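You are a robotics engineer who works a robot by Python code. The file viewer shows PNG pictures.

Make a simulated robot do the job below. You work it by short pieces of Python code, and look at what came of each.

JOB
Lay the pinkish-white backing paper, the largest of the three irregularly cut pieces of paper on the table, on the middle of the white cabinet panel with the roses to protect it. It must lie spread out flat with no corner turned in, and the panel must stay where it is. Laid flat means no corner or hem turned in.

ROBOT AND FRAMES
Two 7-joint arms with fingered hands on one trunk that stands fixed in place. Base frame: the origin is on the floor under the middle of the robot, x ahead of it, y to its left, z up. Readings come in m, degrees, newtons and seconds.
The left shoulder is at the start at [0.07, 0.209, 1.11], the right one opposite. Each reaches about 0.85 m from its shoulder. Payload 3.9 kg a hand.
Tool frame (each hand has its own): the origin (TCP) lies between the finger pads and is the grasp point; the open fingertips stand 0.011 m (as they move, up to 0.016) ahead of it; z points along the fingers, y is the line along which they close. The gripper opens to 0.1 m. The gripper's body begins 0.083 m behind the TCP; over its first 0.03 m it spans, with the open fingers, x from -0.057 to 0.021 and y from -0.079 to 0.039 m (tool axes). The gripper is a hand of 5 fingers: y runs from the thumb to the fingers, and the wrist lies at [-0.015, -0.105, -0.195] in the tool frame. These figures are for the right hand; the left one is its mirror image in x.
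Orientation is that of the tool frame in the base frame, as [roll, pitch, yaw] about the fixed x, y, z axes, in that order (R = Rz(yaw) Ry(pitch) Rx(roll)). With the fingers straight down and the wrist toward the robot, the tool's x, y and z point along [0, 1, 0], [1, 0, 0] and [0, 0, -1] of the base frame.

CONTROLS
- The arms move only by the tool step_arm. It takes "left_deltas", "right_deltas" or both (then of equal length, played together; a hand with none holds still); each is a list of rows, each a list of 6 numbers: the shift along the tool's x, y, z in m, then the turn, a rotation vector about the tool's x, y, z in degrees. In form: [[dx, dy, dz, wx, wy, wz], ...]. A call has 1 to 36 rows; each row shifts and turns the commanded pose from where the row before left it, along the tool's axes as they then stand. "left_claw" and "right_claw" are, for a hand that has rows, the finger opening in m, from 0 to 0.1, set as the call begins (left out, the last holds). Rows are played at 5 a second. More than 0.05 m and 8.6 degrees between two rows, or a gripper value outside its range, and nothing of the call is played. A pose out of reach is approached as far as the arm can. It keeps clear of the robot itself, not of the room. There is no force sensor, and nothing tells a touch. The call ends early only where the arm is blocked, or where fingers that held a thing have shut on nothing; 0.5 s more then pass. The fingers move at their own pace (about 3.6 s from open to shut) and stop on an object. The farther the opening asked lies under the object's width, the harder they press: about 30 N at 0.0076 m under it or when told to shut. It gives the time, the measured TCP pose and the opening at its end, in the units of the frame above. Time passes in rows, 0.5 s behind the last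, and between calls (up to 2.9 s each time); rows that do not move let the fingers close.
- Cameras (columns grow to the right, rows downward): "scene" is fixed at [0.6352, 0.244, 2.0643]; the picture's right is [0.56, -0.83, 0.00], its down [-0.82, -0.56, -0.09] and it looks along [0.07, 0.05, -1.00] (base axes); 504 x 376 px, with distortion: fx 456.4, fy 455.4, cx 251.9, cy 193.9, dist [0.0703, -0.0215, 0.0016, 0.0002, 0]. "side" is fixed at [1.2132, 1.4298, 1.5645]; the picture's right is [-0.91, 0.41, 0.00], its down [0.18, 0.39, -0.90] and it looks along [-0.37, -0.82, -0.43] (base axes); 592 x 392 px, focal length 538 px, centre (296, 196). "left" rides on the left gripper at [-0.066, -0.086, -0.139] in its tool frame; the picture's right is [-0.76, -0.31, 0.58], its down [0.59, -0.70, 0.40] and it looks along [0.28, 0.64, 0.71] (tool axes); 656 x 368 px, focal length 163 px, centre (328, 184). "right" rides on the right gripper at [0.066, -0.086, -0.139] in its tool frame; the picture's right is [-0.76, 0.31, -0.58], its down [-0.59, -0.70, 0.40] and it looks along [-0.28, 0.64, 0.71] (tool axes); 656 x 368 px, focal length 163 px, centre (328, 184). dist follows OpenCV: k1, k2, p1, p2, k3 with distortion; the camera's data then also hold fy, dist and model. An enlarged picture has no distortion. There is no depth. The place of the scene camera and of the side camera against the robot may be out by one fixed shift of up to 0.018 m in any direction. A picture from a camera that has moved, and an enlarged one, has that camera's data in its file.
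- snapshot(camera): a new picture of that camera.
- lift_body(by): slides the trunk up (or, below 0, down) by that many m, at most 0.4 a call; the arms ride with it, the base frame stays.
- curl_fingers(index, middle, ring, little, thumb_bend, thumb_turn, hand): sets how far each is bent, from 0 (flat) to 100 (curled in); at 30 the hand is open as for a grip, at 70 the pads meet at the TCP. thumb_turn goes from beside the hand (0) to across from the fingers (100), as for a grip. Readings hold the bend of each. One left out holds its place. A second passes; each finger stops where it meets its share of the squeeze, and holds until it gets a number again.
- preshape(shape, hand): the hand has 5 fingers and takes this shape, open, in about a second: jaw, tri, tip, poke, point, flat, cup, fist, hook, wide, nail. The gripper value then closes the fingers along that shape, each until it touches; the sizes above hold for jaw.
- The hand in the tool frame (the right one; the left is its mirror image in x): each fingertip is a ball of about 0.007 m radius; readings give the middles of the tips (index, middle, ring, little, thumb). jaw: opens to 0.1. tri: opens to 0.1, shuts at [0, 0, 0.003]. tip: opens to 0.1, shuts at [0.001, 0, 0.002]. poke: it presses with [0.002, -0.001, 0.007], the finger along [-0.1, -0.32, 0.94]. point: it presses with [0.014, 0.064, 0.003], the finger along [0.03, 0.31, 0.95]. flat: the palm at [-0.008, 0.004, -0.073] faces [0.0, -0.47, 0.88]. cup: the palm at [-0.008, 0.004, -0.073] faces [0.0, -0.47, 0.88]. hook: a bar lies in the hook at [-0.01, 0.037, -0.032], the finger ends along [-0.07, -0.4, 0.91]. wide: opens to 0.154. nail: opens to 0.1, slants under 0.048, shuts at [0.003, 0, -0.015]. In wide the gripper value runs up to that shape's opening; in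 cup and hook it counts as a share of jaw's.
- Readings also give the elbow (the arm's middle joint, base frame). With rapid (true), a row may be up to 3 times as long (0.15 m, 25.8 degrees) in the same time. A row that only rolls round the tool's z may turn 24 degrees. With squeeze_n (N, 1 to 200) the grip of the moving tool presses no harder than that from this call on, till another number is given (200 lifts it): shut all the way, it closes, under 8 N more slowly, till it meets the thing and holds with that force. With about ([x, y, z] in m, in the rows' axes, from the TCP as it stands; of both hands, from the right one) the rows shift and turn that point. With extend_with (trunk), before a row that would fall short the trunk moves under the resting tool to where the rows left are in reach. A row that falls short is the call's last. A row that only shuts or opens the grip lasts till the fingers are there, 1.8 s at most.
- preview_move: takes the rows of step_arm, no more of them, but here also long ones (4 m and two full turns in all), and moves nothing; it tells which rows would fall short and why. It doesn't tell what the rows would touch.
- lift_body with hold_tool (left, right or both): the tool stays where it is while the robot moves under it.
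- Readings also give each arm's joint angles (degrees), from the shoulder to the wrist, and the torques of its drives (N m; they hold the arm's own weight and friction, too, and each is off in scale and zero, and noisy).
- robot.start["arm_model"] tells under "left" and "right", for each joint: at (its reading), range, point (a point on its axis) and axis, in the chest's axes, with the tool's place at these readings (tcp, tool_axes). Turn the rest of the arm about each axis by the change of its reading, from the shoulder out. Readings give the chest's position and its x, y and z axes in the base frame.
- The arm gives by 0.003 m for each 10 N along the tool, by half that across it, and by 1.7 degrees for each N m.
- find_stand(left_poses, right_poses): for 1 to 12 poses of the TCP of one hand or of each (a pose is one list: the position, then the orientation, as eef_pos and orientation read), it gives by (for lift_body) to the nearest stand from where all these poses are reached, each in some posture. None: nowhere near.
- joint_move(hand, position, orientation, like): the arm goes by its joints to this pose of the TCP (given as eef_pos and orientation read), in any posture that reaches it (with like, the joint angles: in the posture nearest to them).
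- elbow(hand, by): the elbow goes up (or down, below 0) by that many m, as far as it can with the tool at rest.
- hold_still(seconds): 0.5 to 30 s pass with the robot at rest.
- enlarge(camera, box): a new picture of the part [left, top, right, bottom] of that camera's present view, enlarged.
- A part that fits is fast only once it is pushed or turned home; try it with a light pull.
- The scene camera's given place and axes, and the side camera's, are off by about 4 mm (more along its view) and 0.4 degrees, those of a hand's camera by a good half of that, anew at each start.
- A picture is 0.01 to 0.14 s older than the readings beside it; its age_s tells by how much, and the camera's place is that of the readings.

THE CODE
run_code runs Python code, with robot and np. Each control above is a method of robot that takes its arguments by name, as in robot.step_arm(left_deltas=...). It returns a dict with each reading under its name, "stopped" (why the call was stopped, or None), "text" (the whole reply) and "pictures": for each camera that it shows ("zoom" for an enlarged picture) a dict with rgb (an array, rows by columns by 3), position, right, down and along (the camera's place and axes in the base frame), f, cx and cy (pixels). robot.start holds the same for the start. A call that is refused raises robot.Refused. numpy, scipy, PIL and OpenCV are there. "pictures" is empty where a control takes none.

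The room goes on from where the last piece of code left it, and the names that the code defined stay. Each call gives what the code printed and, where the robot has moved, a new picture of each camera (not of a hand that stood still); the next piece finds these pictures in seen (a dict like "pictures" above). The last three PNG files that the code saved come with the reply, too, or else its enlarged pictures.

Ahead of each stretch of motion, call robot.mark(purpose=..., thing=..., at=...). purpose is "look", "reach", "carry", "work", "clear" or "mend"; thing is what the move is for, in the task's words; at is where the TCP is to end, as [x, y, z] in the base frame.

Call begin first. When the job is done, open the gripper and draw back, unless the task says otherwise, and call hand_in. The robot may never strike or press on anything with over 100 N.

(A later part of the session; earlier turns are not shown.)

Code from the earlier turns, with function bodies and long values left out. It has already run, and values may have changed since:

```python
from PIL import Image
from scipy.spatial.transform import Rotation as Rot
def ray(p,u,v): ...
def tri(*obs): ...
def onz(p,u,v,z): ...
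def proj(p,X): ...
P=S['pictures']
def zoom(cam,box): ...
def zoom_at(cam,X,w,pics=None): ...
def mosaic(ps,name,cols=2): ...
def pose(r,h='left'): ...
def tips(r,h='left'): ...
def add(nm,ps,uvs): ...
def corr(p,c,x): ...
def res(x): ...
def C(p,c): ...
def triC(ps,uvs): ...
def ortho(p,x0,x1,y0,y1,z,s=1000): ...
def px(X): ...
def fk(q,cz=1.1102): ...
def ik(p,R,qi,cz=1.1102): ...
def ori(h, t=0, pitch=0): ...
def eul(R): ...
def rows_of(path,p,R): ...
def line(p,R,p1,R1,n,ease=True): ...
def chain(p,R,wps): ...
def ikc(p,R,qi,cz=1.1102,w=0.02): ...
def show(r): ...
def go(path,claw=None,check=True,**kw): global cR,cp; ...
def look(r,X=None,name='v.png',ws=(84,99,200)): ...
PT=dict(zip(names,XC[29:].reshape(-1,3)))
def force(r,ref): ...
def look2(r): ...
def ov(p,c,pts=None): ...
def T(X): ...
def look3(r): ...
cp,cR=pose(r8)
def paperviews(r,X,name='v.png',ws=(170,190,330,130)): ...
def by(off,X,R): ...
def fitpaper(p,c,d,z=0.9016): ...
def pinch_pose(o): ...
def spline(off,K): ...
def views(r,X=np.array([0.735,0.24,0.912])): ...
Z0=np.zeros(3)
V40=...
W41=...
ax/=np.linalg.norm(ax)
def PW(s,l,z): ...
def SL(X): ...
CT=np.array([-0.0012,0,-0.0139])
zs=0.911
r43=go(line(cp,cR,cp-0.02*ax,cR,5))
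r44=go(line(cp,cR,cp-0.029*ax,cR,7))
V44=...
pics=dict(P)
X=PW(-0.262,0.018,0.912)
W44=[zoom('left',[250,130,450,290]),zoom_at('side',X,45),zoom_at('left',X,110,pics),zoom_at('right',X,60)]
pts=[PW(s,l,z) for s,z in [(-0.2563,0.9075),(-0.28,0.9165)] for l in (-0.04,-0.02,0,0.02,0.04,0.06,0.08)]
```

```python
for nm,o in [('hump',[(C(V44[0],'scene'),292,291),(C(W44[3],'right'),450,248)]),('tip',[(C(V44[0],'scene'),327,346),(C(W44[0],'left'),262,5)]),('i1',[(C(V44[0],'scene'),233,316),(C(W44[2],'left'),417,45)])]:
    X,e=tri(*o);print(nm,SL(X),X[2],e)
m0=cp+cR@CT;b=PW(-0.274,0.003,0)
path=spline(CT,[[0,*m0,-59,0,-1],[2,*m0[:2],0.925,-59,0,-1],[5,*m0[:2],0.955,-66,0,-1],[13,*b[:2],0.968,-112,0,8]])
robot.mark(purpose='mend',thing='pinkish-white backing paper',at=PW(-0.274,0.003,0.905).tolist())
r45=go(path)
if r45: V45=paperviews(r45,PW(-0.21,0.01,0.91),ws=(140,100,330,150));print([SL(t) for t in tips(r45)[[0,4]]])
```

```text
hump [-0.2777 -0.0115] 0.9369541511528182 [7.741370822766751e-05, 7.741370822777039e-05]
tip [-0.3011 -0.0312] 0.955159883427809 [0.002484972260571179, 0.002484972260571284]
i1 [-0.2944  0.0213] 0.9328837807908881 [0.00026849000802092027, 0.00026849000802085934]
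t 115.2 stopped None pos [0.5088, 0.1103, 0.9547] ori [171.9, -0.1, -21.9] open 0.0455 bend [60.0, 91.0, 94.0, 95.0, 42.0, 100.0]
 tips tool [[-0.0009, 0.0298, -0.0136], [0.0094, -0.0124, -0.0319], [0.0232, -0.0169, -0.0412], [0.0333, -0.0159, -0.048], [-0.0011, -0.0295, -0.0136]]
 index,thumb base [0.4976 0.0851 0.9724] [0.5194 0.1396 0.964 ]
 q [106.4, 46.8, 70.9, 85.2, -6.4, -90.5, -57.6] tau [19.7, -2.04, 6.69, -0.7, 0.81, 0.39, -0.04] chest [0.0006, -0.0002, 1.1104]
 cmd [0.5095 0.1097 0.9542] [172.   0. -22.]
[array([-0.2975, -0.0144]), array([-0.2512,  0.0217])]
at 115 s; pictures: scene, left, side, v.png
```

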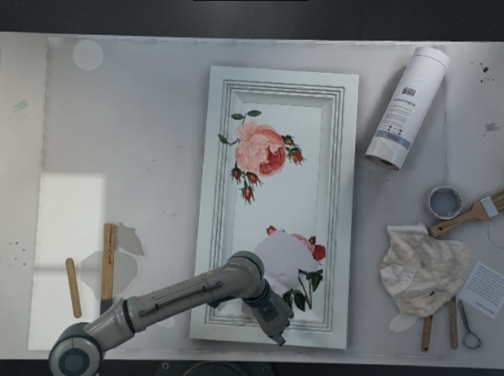

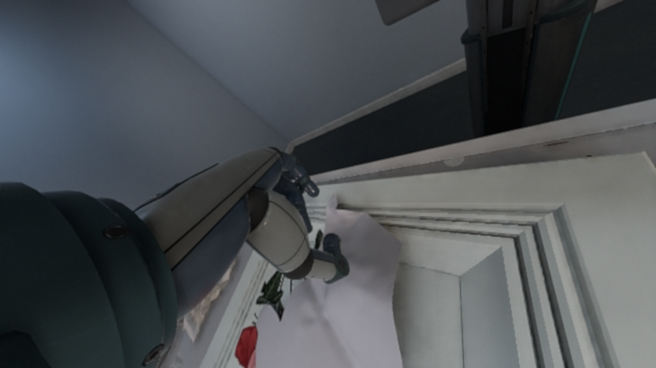

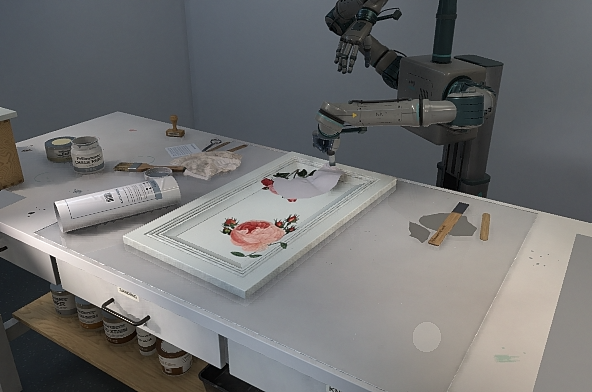

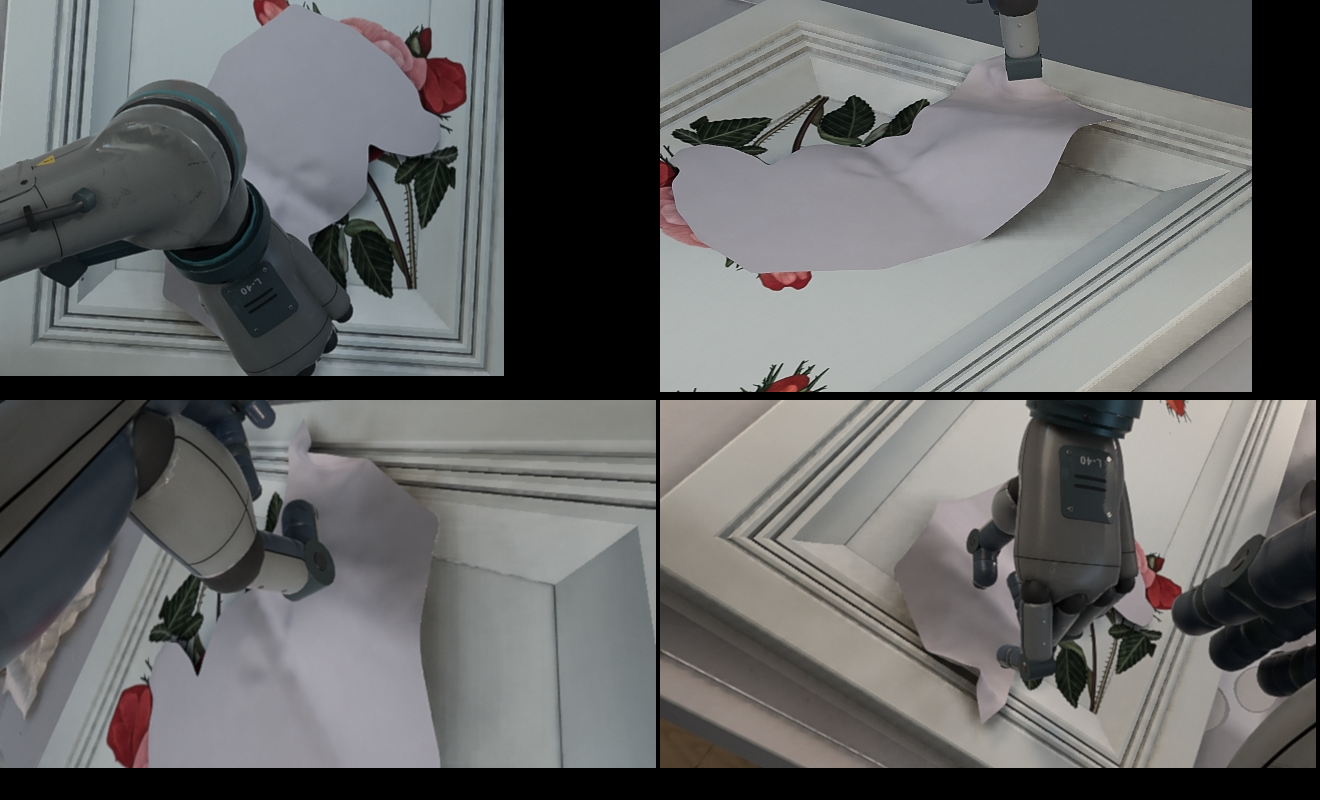

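```python
for nm,uv in [('k4',[(163,297),(451,120),(439,117),(235,175)]),('hump',[None,None,(310,53),(322,270)]),('tip',[None,None,(304,19),(322,324)]),('i1',[None,None,(371,59),(262,248)]),('i3',[None,(387,186),(420,240),(277,103)])]:
    X,e=triC(V45,uv);print(nm,SL(X),X[2],np.round(e,4))
print([SL(onz(C(V45[2],'left'),*uv,0.908)) for uv in [(250,215),(285,275),(340,340)]], SL(onz(C(V45[1],'side'),315,242,0.908)))
O5,c5=fitpaper(V45[0],'scene',{10:(438,117),5:(292,4),14:(369,145)},0.91);print([SL(x) for x in O5[[0,1,2,3,10,17,18]]])
```

```text
k4 [-0.2682  0.0675] 0.9313206003233606 [0.0019 0.0024 0.0013 0.0011]
hump [-0.2933 -0.0103] 0.9324346937329964 [0.0001 0.0001]
tip [-0.3216 -0.0294] 0.9258509878651201 [0.001 0.001]
i1 [-0.2961  0.0265] 0.9209384675142127 [0.0015 0.0015]
i3 [-0.2096  0.0688] 0.9267392690485213 [0.0085 0.0126 0.0113]
[array([-0.1968, -0.0431]), array([-0.1813, -0.007 ]), array([-0.173 ,  0.0292])] [-0.1527  0.0597]
rot -2.7852360307452493 centre [0.5874 0.1495] resid [0.0004 0.0002 0.0005]
[array([-0.3283, -0.0446]), array([-0.3066,  0.0205]), array([-0.2763,  0.0714]), array([-0.1972,  0.077 ]), array([-0.1383, -0.1124]), array([-0.228 , -0.0246]), array([-0.2442, -0.0306])]
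at 115 s; pictures: none, as the robot has not moved
```

```python
pics=dict(P);pics['left']=robot.snapshot(camera='left')['pictures']['left']
X=PW(-0.297,-0.005,0.926)
W45=[zoom_at('side',X,36),zoom_at('left',X,80,pics),zoom_at('right',X,50),zoom_at('right',X,90)]
mosaic(W45,'v.png')
def crop(p,box,k): 
    im=Image.fromarray(p['rgb']).crop(box);return {'rgb':np.array(im.resize((im.width*k,im.height*k),Image.LANCZOS))}
mosaic([crop(W41[0],(230,250,390,350),4),crop(W41[2],(300,170,620,365),2),crop(W41[3],(260,220,460,350),3),crop(V40[2],(380,200,580,330),3)],'w.png')
```

```text
at 115 s; pictures: v.png, w.png
```

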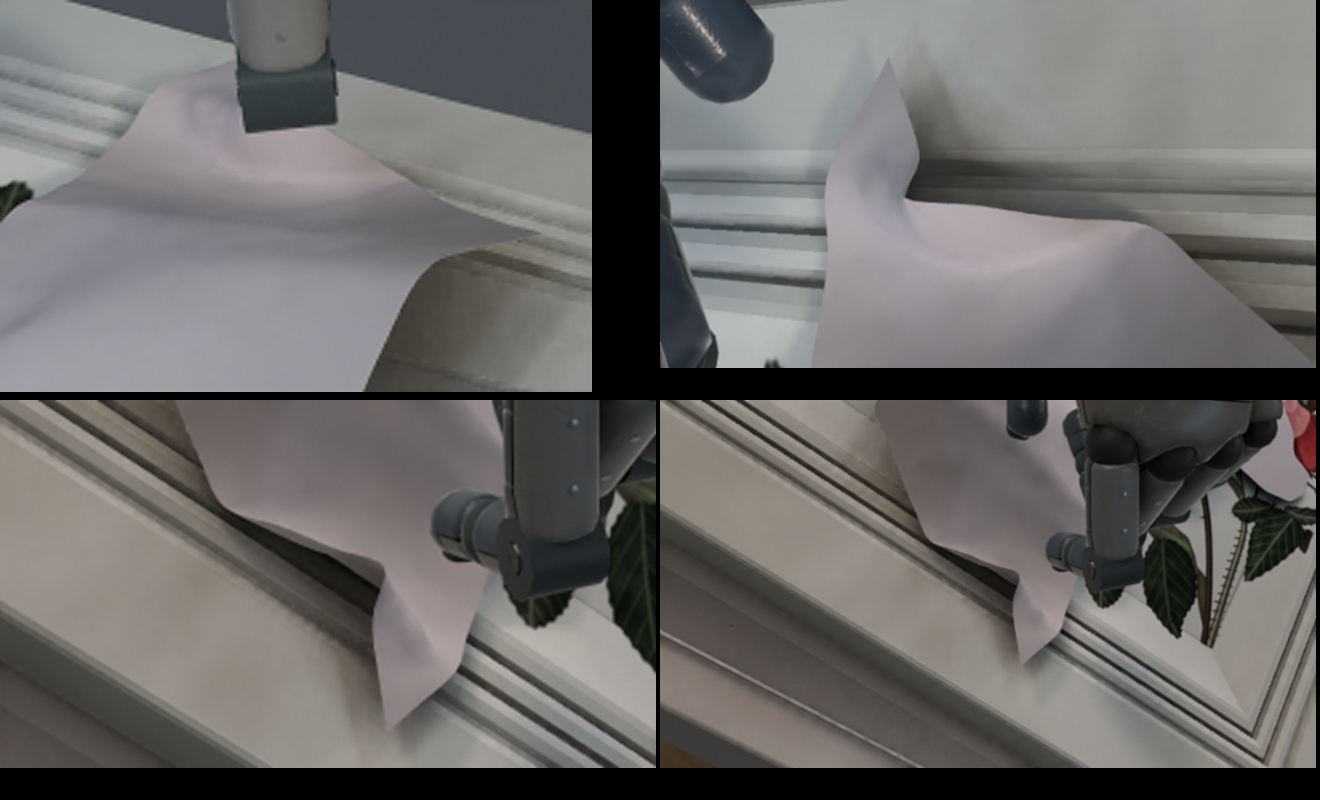

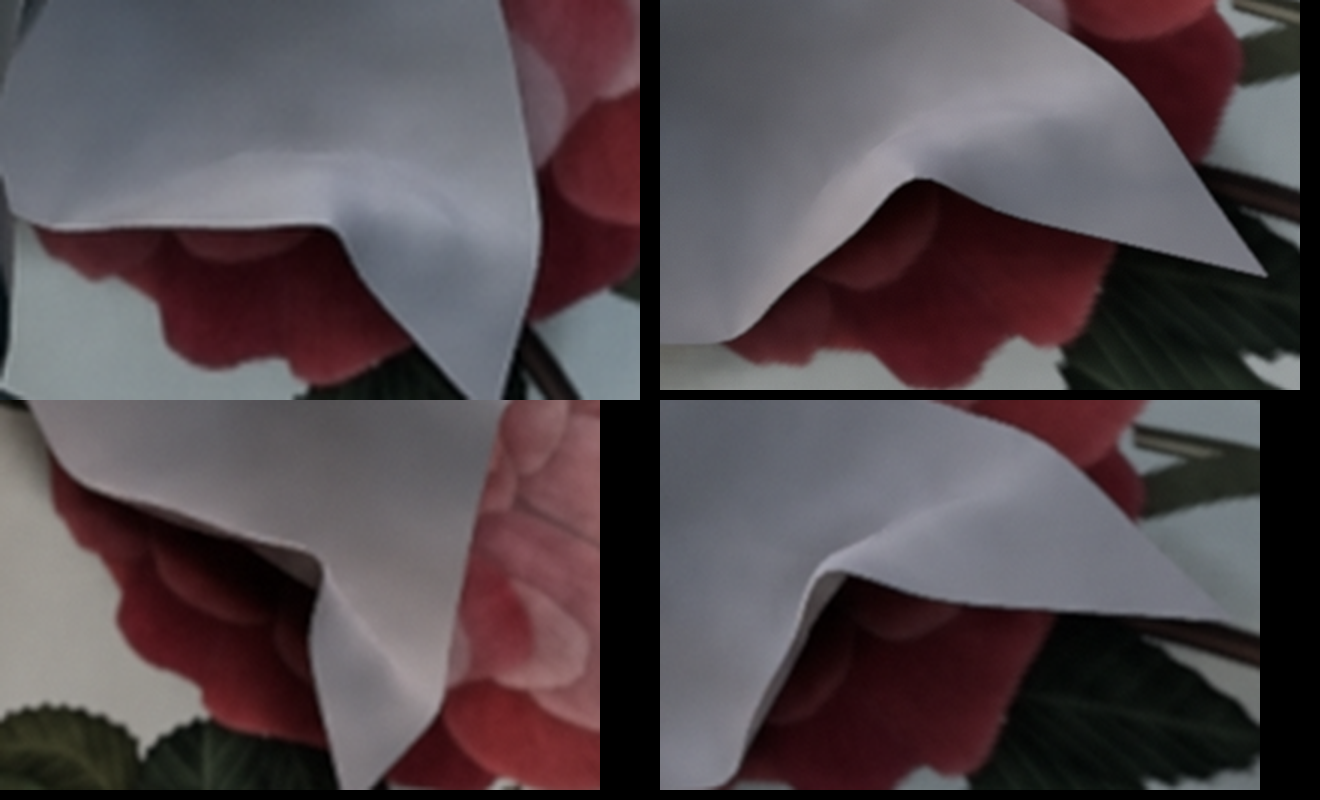

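```python
IX=np.array([-0.001,0.0295,-0.0138]);m0=cp+cR@IX
a=PW(-0.290,-0.009,0);b=PW(-0.299,-0.008,0);zi=0.918+0.0075
path=spline(IX,[[0,*m0,-112,0,8],[4,*a[:2],0.944,-112,0,-4],[9,*b[:2],zi-0.002,-112,0,-5],[15,*b[:2],zi-0.004,-112,0,9.5],[17,*b[:2],zi-0.0045,-112,0,9.5]])
r46=go(path)
if r46: force(r46,r45);V46=paperviews(r46,PW(-0.265,0.01,0.915),ws=(140,80,200,100));print([SL(t) for t in tips(r46)[[0,4]]])
```

```text
t 118.7 stopped None pos [0.502, 0.1154, 0.9089] ori [169.7, 0.1, -22.2] open 0.0445 bend [63.0, 91.0, 94.0, 95.0, 42.0, 100.0]
 tips tool [[-0.0011, 0.0288, -0.0147], [0.0094, -0.0124, -0.0319], [0.0232, -0.0169, -0.0412], [0.0333, -0.0159, -0.048], [-0.0011, -0.0295, -0.0136]]
 index,thumb base [0.4913 0.092  0.9285] [0.5129 0.1449 0.917 ]
 q [100.7, 48.3, 70.7, 85.7, -8.4, -86.9, -63.5] tau [14.0, -3.28, 4.38, 1.29, 0.34, -0.31, -0.13] chest [0.0003, 0.0003, 1.1101]
 cmd [0.5041 0.1143 0.9025] [170.5   0.  -22. ]
 dtau [-5.7  -1.24 -2.31  1.99 -0.47 -0.7  -0.09] Jz [ 0.4321  0.0175  0.384  -0.0291  0.1352  0.0508  0.0111] Fz 9.907301883350845
[array([-0.2995, -0.0052]), array([-0.2541,  0.0296])]
at 119 s; pictures: scene, left, side, v.png
```

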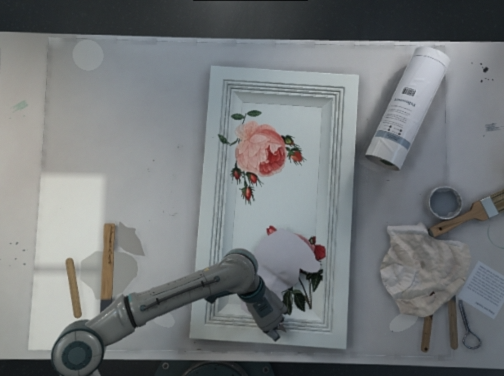

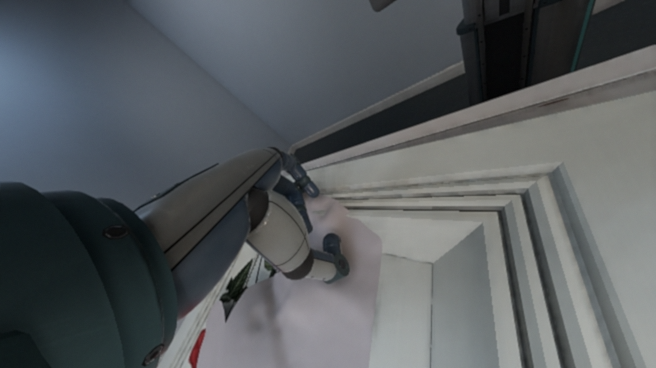

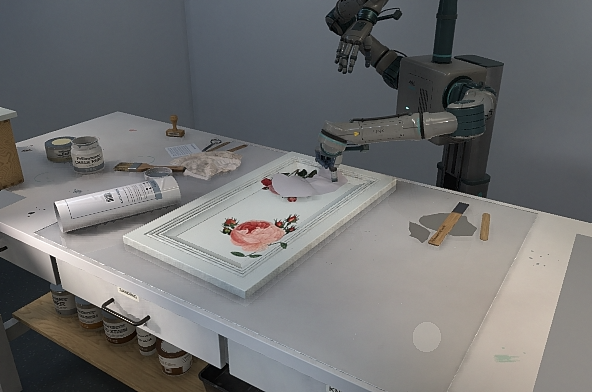

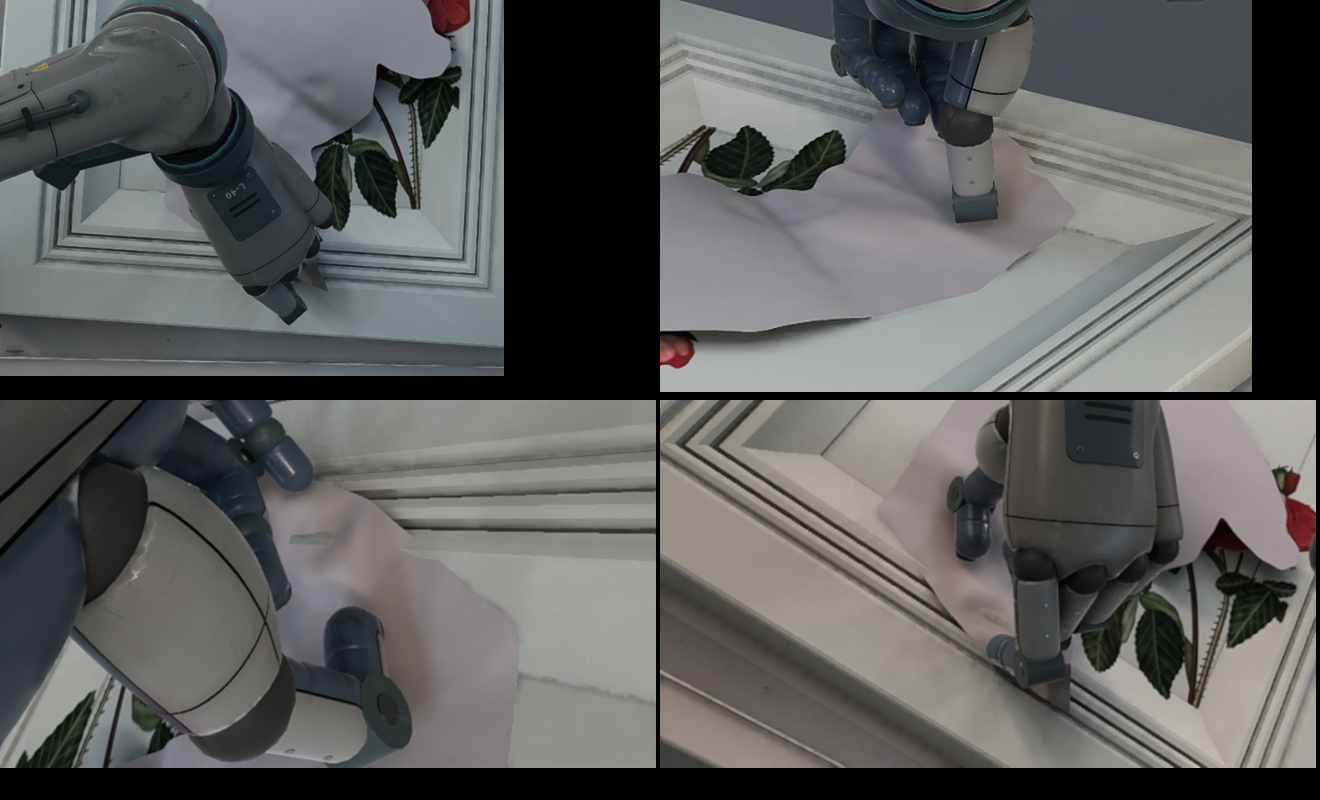

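```python
m0=cp+cR@CT;b=PW(-0.215,0.012,0)
path=spline(CT,[[0,*m0,-112,0,9.5],[2,*m0[:2],0.932,-112,0,9],[5,*m0[:2],0.958,-105,0,6],[15,*b[:2],0.958,-52,0,-1]])
robot.mark(purpose='mend',thing='pinkish-white backing paper',at=PW(-0.215,0.012,0.898).tolist())
r47=go(path)
if r47: V47=paperviews(r47,PW(-0.21,0.01,0.91),ws=(140,100,330,150))
```

```text
t 122.4 stopped None pos [0.5539, 0.1509, 0.9445] ori [-179.3, 0.4, 37.9] open 0.0441 bend [62.0, 91.0, 94.0, 96.0, 42.0, 100.0]
 tips tool [[-0.0011, 0.0288, -0.0147], [0.0094, -0.0124, -0.0319], [0.0232, -0.0169, -0.0412], [0.0333, -0.0159, -0.048], [-0.0011, -0.0295, -0.0136]]
 index,thumb base [0.5709 0.1274 0.9589] [0.5351 0.1734 0.9585]
 q [124.4, 55.8, 53.1, 103.4, -49.2, -50.9, -4.1] tau [17.6, -4.01, 7.27, -1.61, 0.17, 0.6, -0.11] chest [0.0004, -0.0002, 1.1102]
 cmd [0.5563 0.1505 0.9441] [-179.    0.   38.]
at 122 s; pictures: scene, left, side, v.png
```

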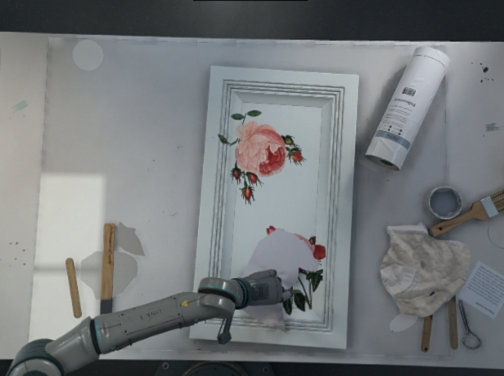

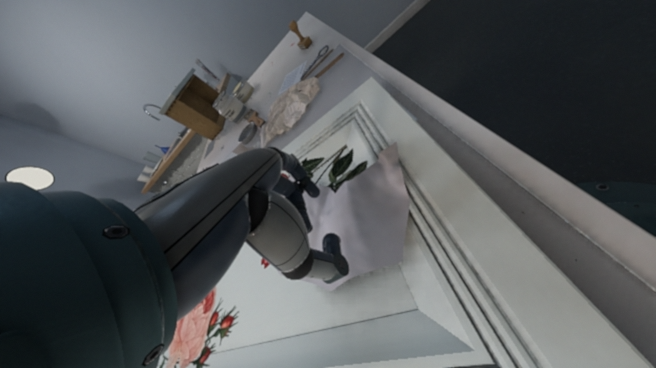

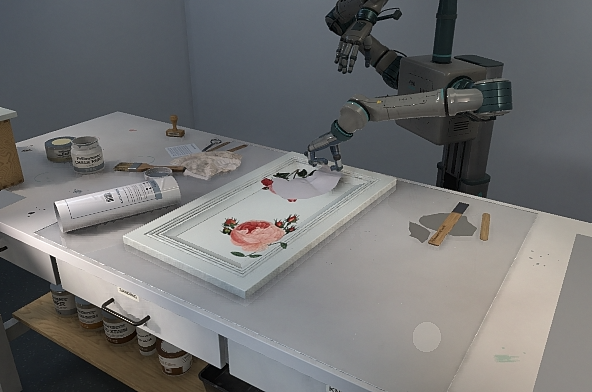

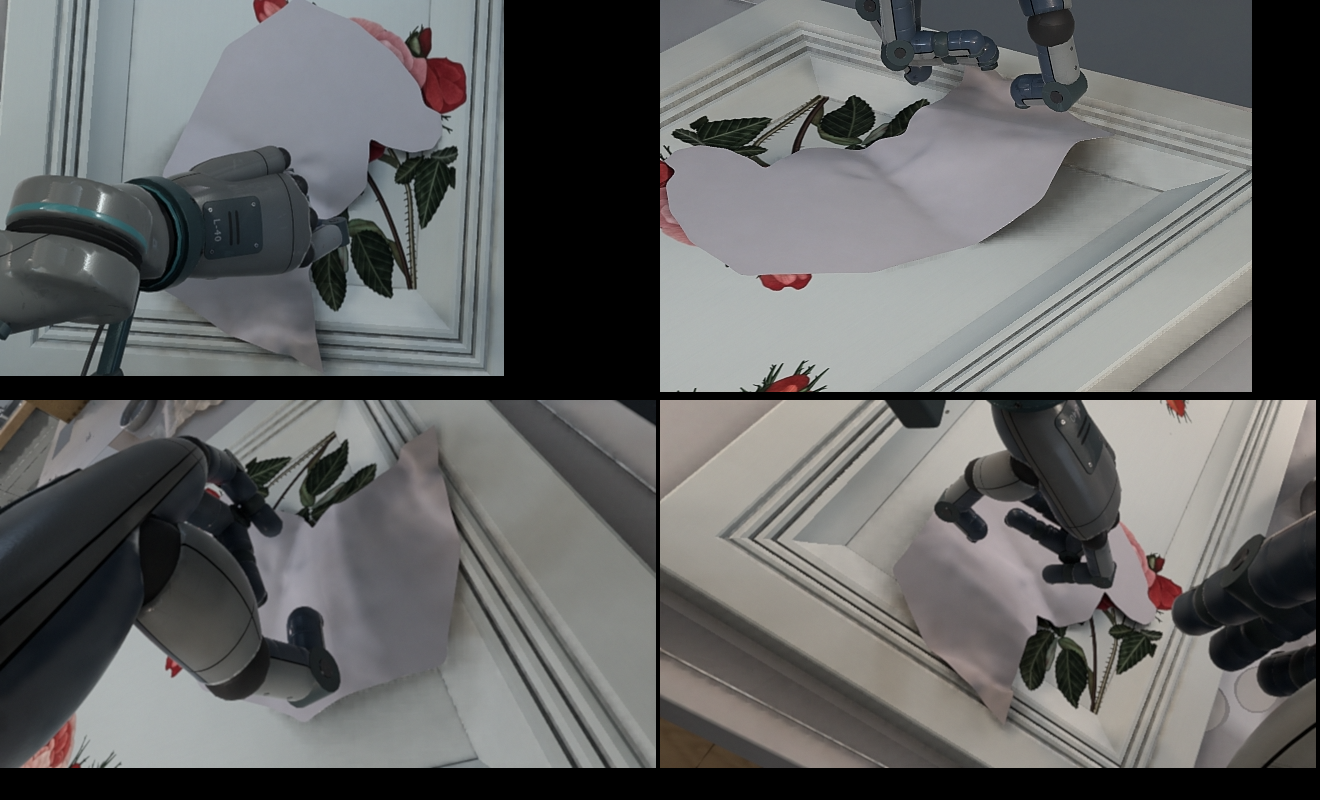

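```python
for nm,uv in [('k4',[(163,290),(446,138),(443,268),(234,175)]),('tip',[(323,372),None,(438,29),(345,326)]),('i1',[(232,338),None,(461,140),(263,244)]),('i3',[None,(383,198),(305,322),None]),('k3',[None,(245,131),(297,112),(376,215)])]:
    X,e=triC(V47,uv);print(nm,SL(X),X[2],np.round(e,4))
pics=dict(P);pics['left']=robot.snapshot(camera='left')['pictures']['left']
X=PW(-0.262,0.018,0.918)
W47=[zoom_at('scene',X,84),zoom_at('side',X+0.02*ax,55),zoom_at('left',X,220,pics),zoom_at('right',X,85)]
mosaic(W47,'v.png')
```

```text
k4 [-0.263   0.0691] 0.9243596959329761 [0.0027 0.003  0.0041 0.0021]
tip [-0.3128 -0.0423] 0.9211822080982982 [0.0006 0.0006 0.0009]
i1 [-0.2937  0.0246] 0.9213971333792447 [0.0039 0.0018 0.0043]
i3 [-0.1864  0.0757] 0.9229245769524739 [0.0005 0.0005]
k3 [-0.2195 -0.0286] 0.9240694856717763 [0.0052 0.0106 0.006 ]
at 122 s; pictures: v.png
```

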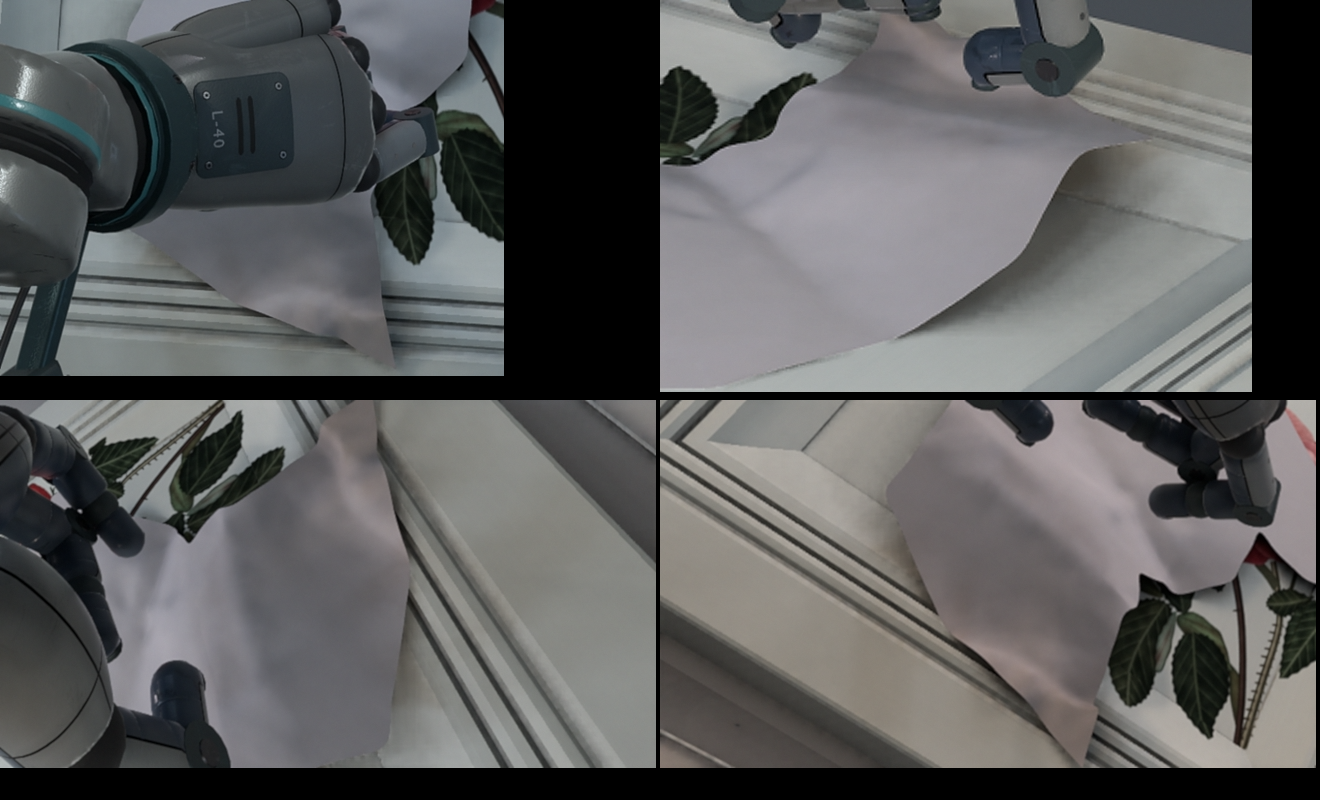

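```python
print([SL(onz(C(W47[2],'left'),*uv,z)) for uv,z in [((215,130),.921),((245,230),.924),((285,340),.927)]])
print([SL(onz(C(W47[1],'side'),*uv,z)) for uv,z in [((150,86),.921),((300,128),.924),((420,155),.927)]])
print([SL(onz(C(W47[3],'right'),*uv,z)) for uv,z in [((462,222),.921),((370,125),.924),((265,40),.927)]])
print('i18',triC(W47,[None,(135,90),(218,110),(473,207)]))
O6,c6=fitpaper(V47[0],'scene',{10:(441,112),4:(224,47),14:(369,140)},0.91);print([SL(x) for x in O6[[0,1,2,3,10,17,18,19]]],SL(c6))
```

```text
[array([-0.2321, -0.025 ]), array([-0.2319,  0.022 ]), array([-0.2342,  0.0608])]
[array([-0.2504, -0.0333]), array([-0.2442,  0.0202]), array([-0.242,  0.06 ])]
[array([-0.2479, -0.0288]), array([-0.2367,  0.0219]), array([-0.2343,  0.0715])]
i18 (array([0.5562, 0.1011, 0.924 ]), [0.0006672744316914168, 0.0013937971486671361, 0.0018788705172965029])
rot -3.3218491910549823 centre [0.5913 0.1515] resid [0.0011 0.0006 0.0009]
[array([-0.3243, -0.0435]), array([-0.302 ,  0.0214]), array([-0.2713,  0.072 ]), array([-0.1921,  0.0768]), array([-0.135 , -0.1131]), array([-0.2239, -0.0244]), array([-0.2401, -0.0303]), array([-0.2514, -0.0257])] [-0.1831 -0.0043]
at 122 s; pictures: none, as the robot has not moved
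```

```python
m0=cp+cR@CT;a=PW(-0.238,0.016,0)+[0.0015,0,0];b=PW(-0.2545,0.016,0)+[0.001,0,0]
path=spline(CT,[[0,*m0,-52,0,-1],[3,*a[:2],0.940,-59,0,-1],[7,*a[:2],0.916,-59,0,-1],[9,*a[:2],zs,-59,0,-1],[14,*b[:2],zs,-59,0,-1],[16,*b[:2],zs,-59,0,-1]])
robot.mark(purpose='mend',thing='pinkish-white backing paper',at=path[-1][0].tolist())
r48=go(path)
if r48: V48=paperviews(r48,PW(-0.2,0.01,0.91),ws=(150,110,330,150));print([SL(t) for t in tips(r48)[[0,4]]])
```

```text
t 126.1 stopped None pos [0.5218, 0.135, 0.9001] ori [-179.2, 0.0, 31.2] open 0.0448 bend [61.0, 91.0, 94.0, 96.0, 43.0, 100.0]
 tips tool [[-0.0011, 0.0288, -0.0147], [0.0094, -0.0124, -0.0319], [0.0232, -0.0169, -0.0412], [0.0333, -0.0159, -0.048], [-0.0008, -0.0296, -0.0125]]
 index,thumb base [0.5359 0.1096 0.9144] [0.5059 0.1598 0.913 ]
 q [119.9, 57.9, 52.9, 109.2, -53.6, -46.7, -9.2] tau [11.18, -6.29, 4.5, 2.09, 1.17, -0.24, -0.03] chest [0.0005, 0.0004, 1.1103]
 cmd [0.5213 0.1338 0.8971] [-179.    0.   31.]
[array([-0.2521, -0.0125]), array([-0.2527,  0.0459])]
at 126 s; pictures: scene, left, side, v.png
```

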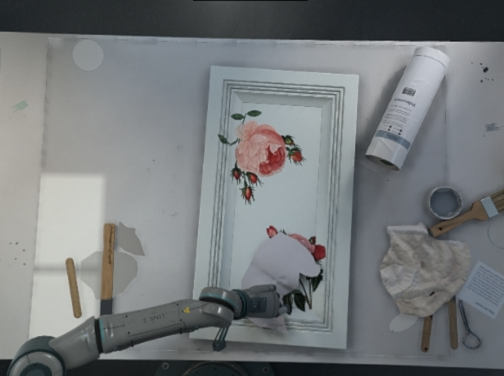

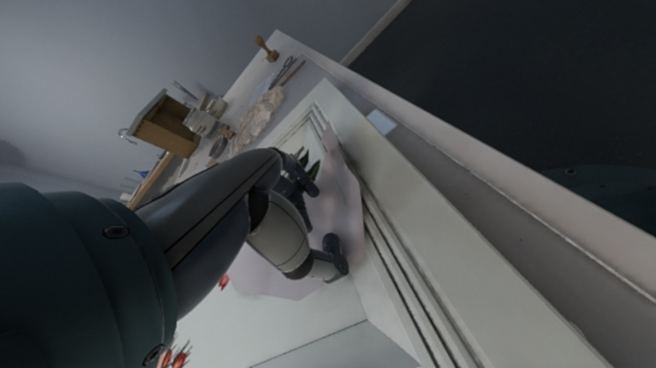

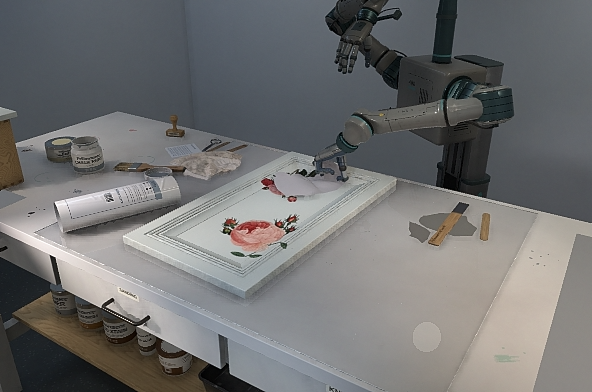

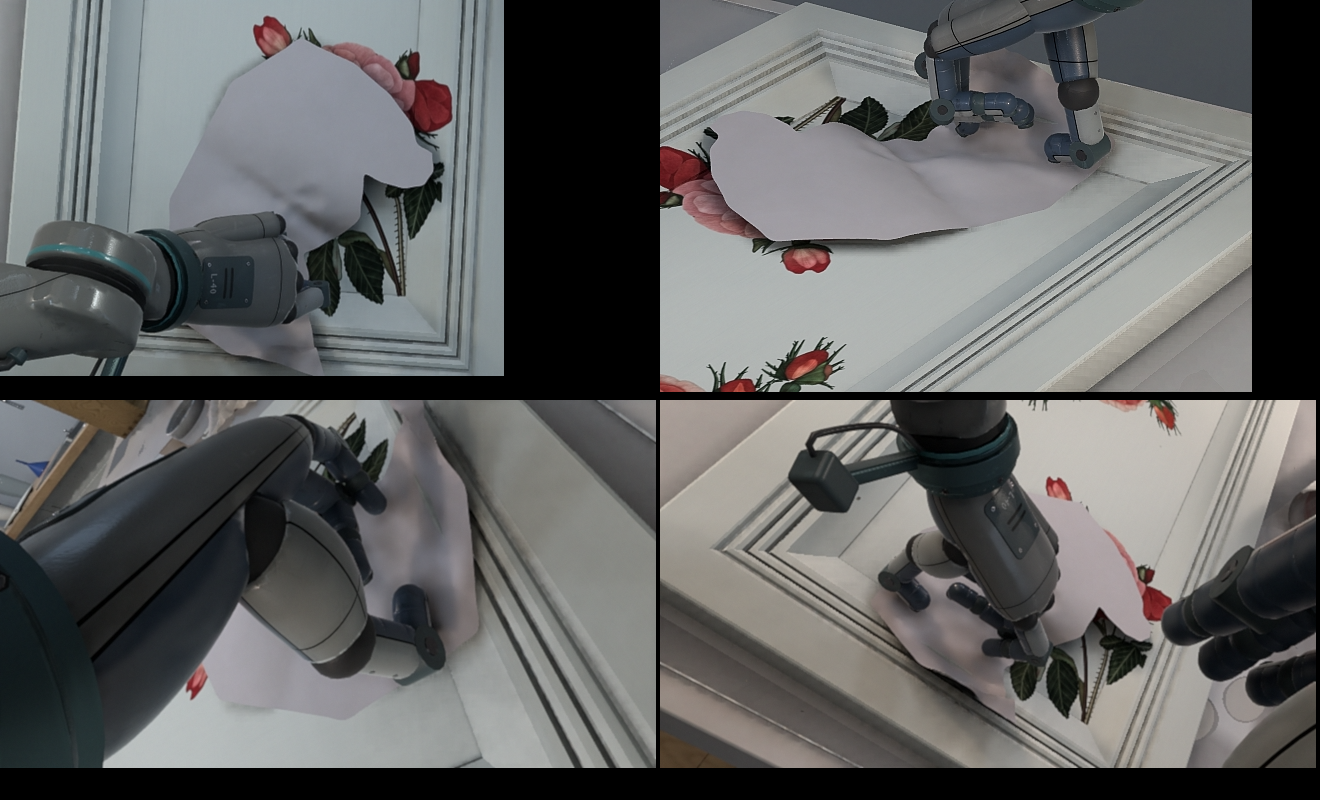

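```python
O7,c7=fitpaper(V48[0],'scene',{5:(302,38),14:(366,174),3:(168,202),4:(230,82)},0.916)
ct=tips(r48)[[0,4]].mean(0);off=np.r_[c7-ct[:2],0];dth=20.5
off2=Rot.from_euler('z',dth,degrees=True).apply(off)
b=PW(0,0.003,0)-off2+[0.002,0,0];print(b,SL(b))
m0=cp+cR@CT
e=by(CT,[b[0],b[1],zs],ori(-59+dth,0,-1))
robot.mark(purpose='carry',thing='pinkish-white backing paper',at=e[0].tolist())
r49=go(line(cp,cR,*e,20))
if r49: V49=paperviews(r49,PW(0,0,0.91),ws=(170,120,400,130));print([SL(t) for t in tips(r49)[[0,4]]])
```

```text
rot -5.664139133752617 centre [0.5835 0.145 ] resid [0.0016 0.0005 0.0004 0.0021]
[0.6925 0.2189 0.    ] [-0.0617  0.0026]
t 130.4 stopped None pos [0.69, 0.2188, 0.9002] ori [-179.2, 0.3, 51.4] open 0.0363 bend [67.0, 92.0, 95.0, 97.0, 46.0, 100.0]
 tips tool [[-0.002, 0.0254, -0.0148], [0.0082, -0.0129, -0.0342], [0.0237, -0.0169, -0.0436], [0.0335, -0.0157, -0.0504], [-0.0017, -0.0254, -0.0152]]
 index,thumb base [0.7088 0.2013 0.9147] [0.6693 0.2332 0.9158]
 q [107.0, 40.6, 57.7, 65.7, -38.7, -50.8, -15.0] tau [20.95, -2.34, 5.13, -2.01, -0.1, 0.47, -0.06] chest [0.0, -0.0002, 1.1102]
 cmd [0.6931 0.22   0.8971] [-179.     0.    51.5]
[array([-0.0565, -0.0208]), array([-0.0745,  0.0267])]
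at 130 s; pictures: scene, left, side, v.png
```

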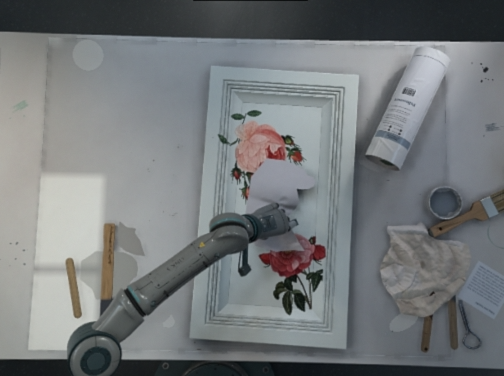

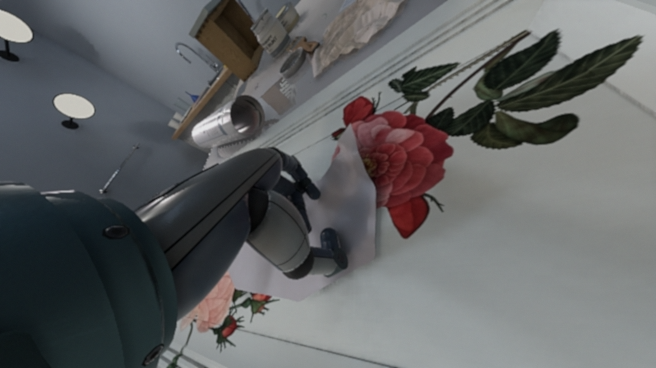

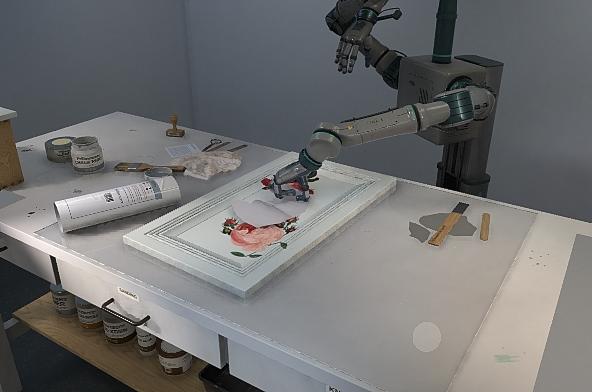

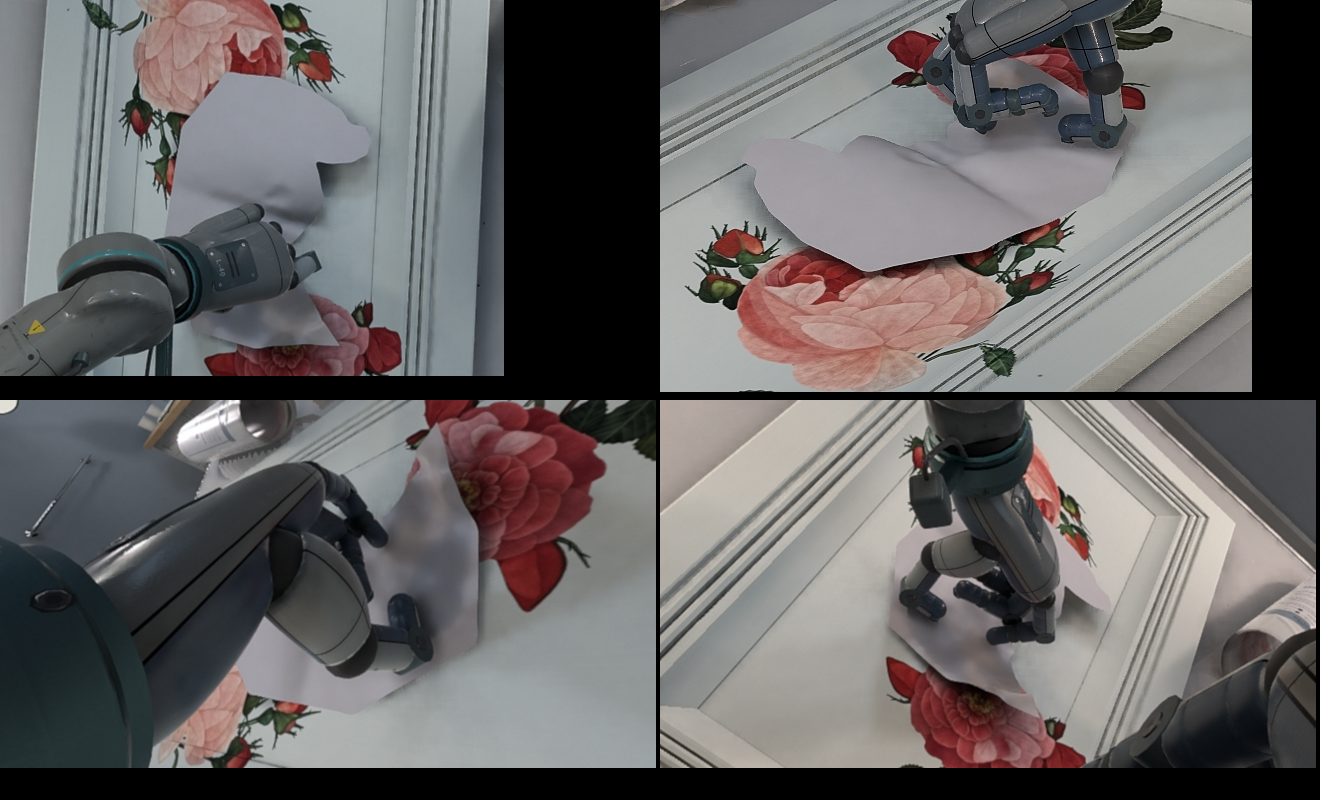

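```python
O8,c8=fitpaper(V49[0],'scene',{5:(226,72),14:(316,162),0:(338,346),10:(367,128)},0.918);print(SL(c8))
endp=np.array([0.60,0.30,1.02])
robot.mark(purpose='clear',thing='pinkish-white backing paper',at=endp.tolist())
h=-59+dth
path=spline(Z0,[[0,*cp,h,0,-1],[2,cp[0],cp[1],0.915,h,0,-1],[5,cp[0]-0.01,cp[1]+0.006,0.96,h,0,-1],[11,*(endp+[0.004,-0.004,-0.002]),h+8,0,0],[12,*endp,h+8,0,0]])
r50=go(path,claw=0.046)
if r50: V50=paperviews(r50,PW(0,0,0.91),ws=(140,100,260,100))
```

```text
rot 13.67565695271485 centre [0.7445 0.2479] resid [0.003  0.003  0.0108 0.0052]
[-0.0022  0.0014]
t 133.2 stopped None pos [0.5995, 0.3005, 1.0207] ori [179.8, 0.4, 59.4] open 0.0446 bend [61.0, 91.0, 94.0, 96.0, 42.0, 100.0]
 tips tool [[-0.0011, 0.03, -0.0144], [0.0073, -0.0122, -0.0328], [0.0222, -0.017, -0.0411], [0.0336, -0.0156, -0.0487], [-0.0015, -0.0291, -0.013]]
 index,thumb base [0.6248 0.2844 1.0352] [0.5737 0.3141 1.0336]
 q [134.6, 63.5, 49.6, 90.2, -46.3, -63.8, 4.3] tau [16.14, -9.58, 7.15, -1.61, 0.23, 0.53, -0.11] chest [0.0003, -0.0001, 1.1101]
 cmd [0.6  0.3  1.02] [180.    0.   59.5]
at 133 s; pictures: scene, left, side, v.png
```

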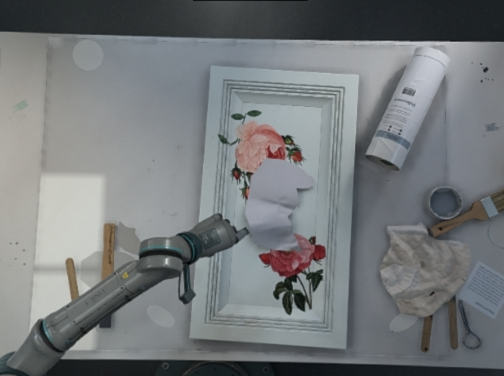

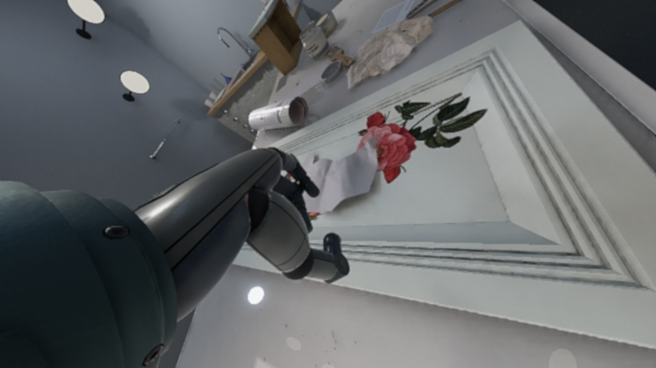

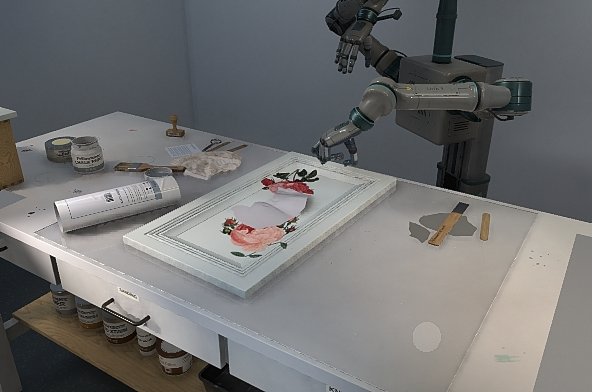

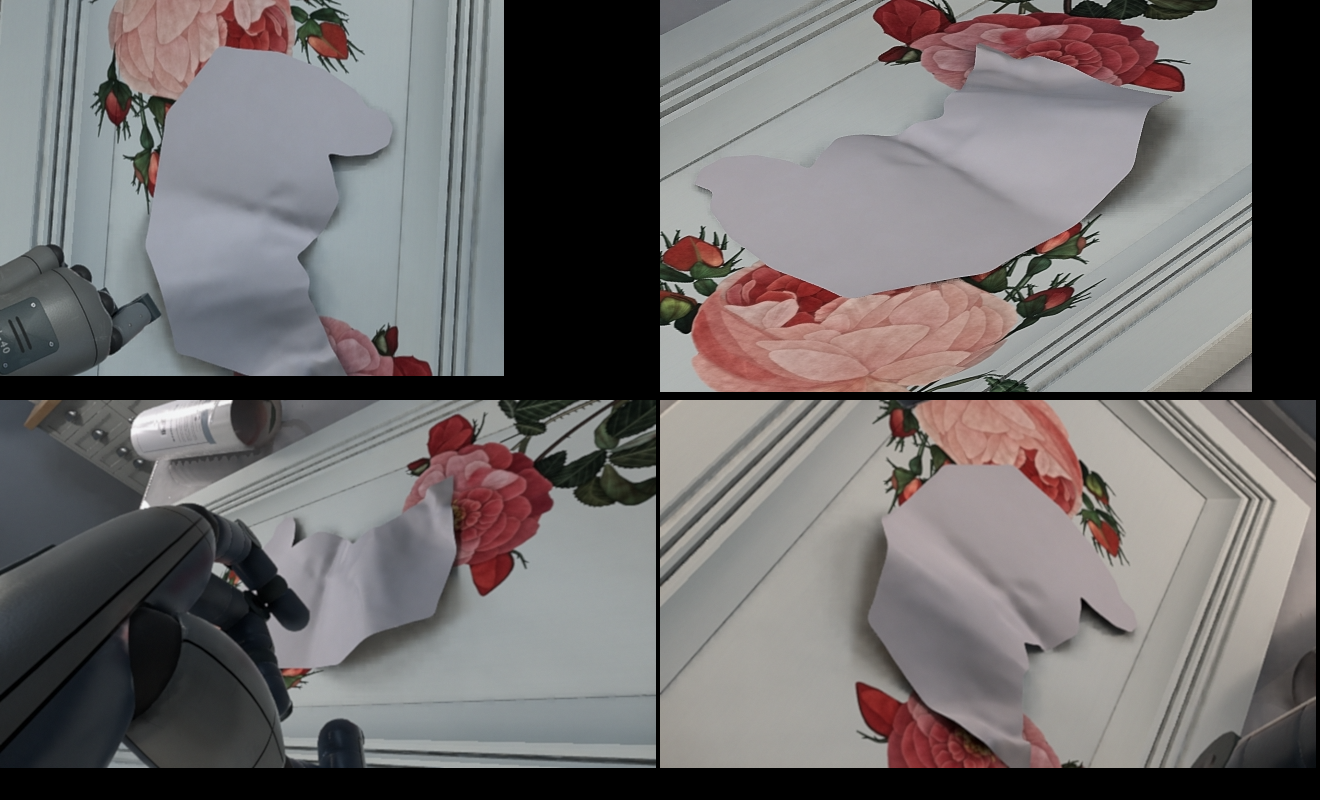

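```python
for nm,uv in [('k4',[(176,353),(511,96),(433,215),(208,220)]),('tip',[None,(316,44),(453,76),None]),('i1',[None,(428,78),(456,148),(252,293)]),('i3',[(146,247),(473,168),(339,264),(222,119)]),('k3',[(297,256),(282,116),(354,140),(366,242)]),('notch',[(329,153),(151,165),(293,145),(422,196)]),('nose',[(387,111),(34,184),None,None]),('far5',[(218,46),(186,297),None,None])]:
    X,e=triC(V50,uv);print(nm,SL(X),round(X[2],4),np.round(e,4))
# left edge profile from side + left silhouettes
es=np.array([(473,168),(479,140),(486,120),(491,110),(500,102),(511,96)],float)
el=np.array([(339,264),(352,250),(362,239),(372,233),(390,228),(410,222),(433,215)],float)
eld=np.concatenate([np.linspace(el[i],el[i+1],10) for i in range(len(el)-1)])
er=np.array([(222,119),(228,143),(226,160),(216,190),(208,220)],float);erd=np.concatenate([np.linspace(er[i],er[i+1],15) for i in range(len(er)-1)])
esc=np.array([(146,247),(158,290),(165,315),(176,353)],float);escd=np.concatenate([np.linspace(esc[i],esc[i+1],20) for i in range(len(esc)-1)])
for u in es:
    best=min([tri((C(V50[1],'side'),*u),(C(V50[0],'scene'),*v)) for v in escd],key=lambda t:t[1][0]);print(SL(best[0]),best[0][2])
F1=zoom_at('scene',PW(-0.005,0,0.91),150)
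flat=np.c_[O8[:,:2],np.full(len(O8),0.912)]
F2=zoom_at('scene',PT['pB'],90);F3=zoom_at('scene',PT['pD'],90);F4=zoom_at('side',PW(-0.07,0.02,0.915),60)
cs=[PT[k] for k in ('pA','pB','pD','pE')]
mosaic([ov(F1,'scene',list(flat)+[PW(0,0,0.908)]),F4,ov(F2,'scene',cs),ov(F3,'scene',cs)],'v.png')
```

```text
k4 [-0.1045  0.0489] 0.9199 [0.0013 0.0006 0.0011 0.0005]
tip [-0.116  -0.0743] 0.9087 [0.0001 0.0001]
i1 [-0.116  -0.0005] 0.9105 [0.0054 0.0045 0.0086]
i3 [-0.0328  0.0757] 0.9203 [0.0007 0.0006 0.0012 0.0007]
k3 [-0.0326 -0.0314] 0.9165 [0.0011 0.0016 0.0023 0.0003]
notch [ 0.0406 -0.0491] 0.9153 [0.001  0.0011 0.0016 0.0002]
nose [ 0.0748 -0.0884] 0.9075 [0.0005 0.0005]
far5 [0.1144 0.0334] 0.9077 [0.001 0.001]
[-0.0349  0.075 ] 0.9188426988302028
[-0.0431  0.0722] 0.9286110130550096
[-0.0554  0.0677] 0.932326721992638
[-0.0631  0.0651] 0.9335121915948027
[-0.0781  0.0598] 0.9301025322766487
[-0.0986  0.0522] 0.9229255946781
at 133 s; pictures: v.png
```

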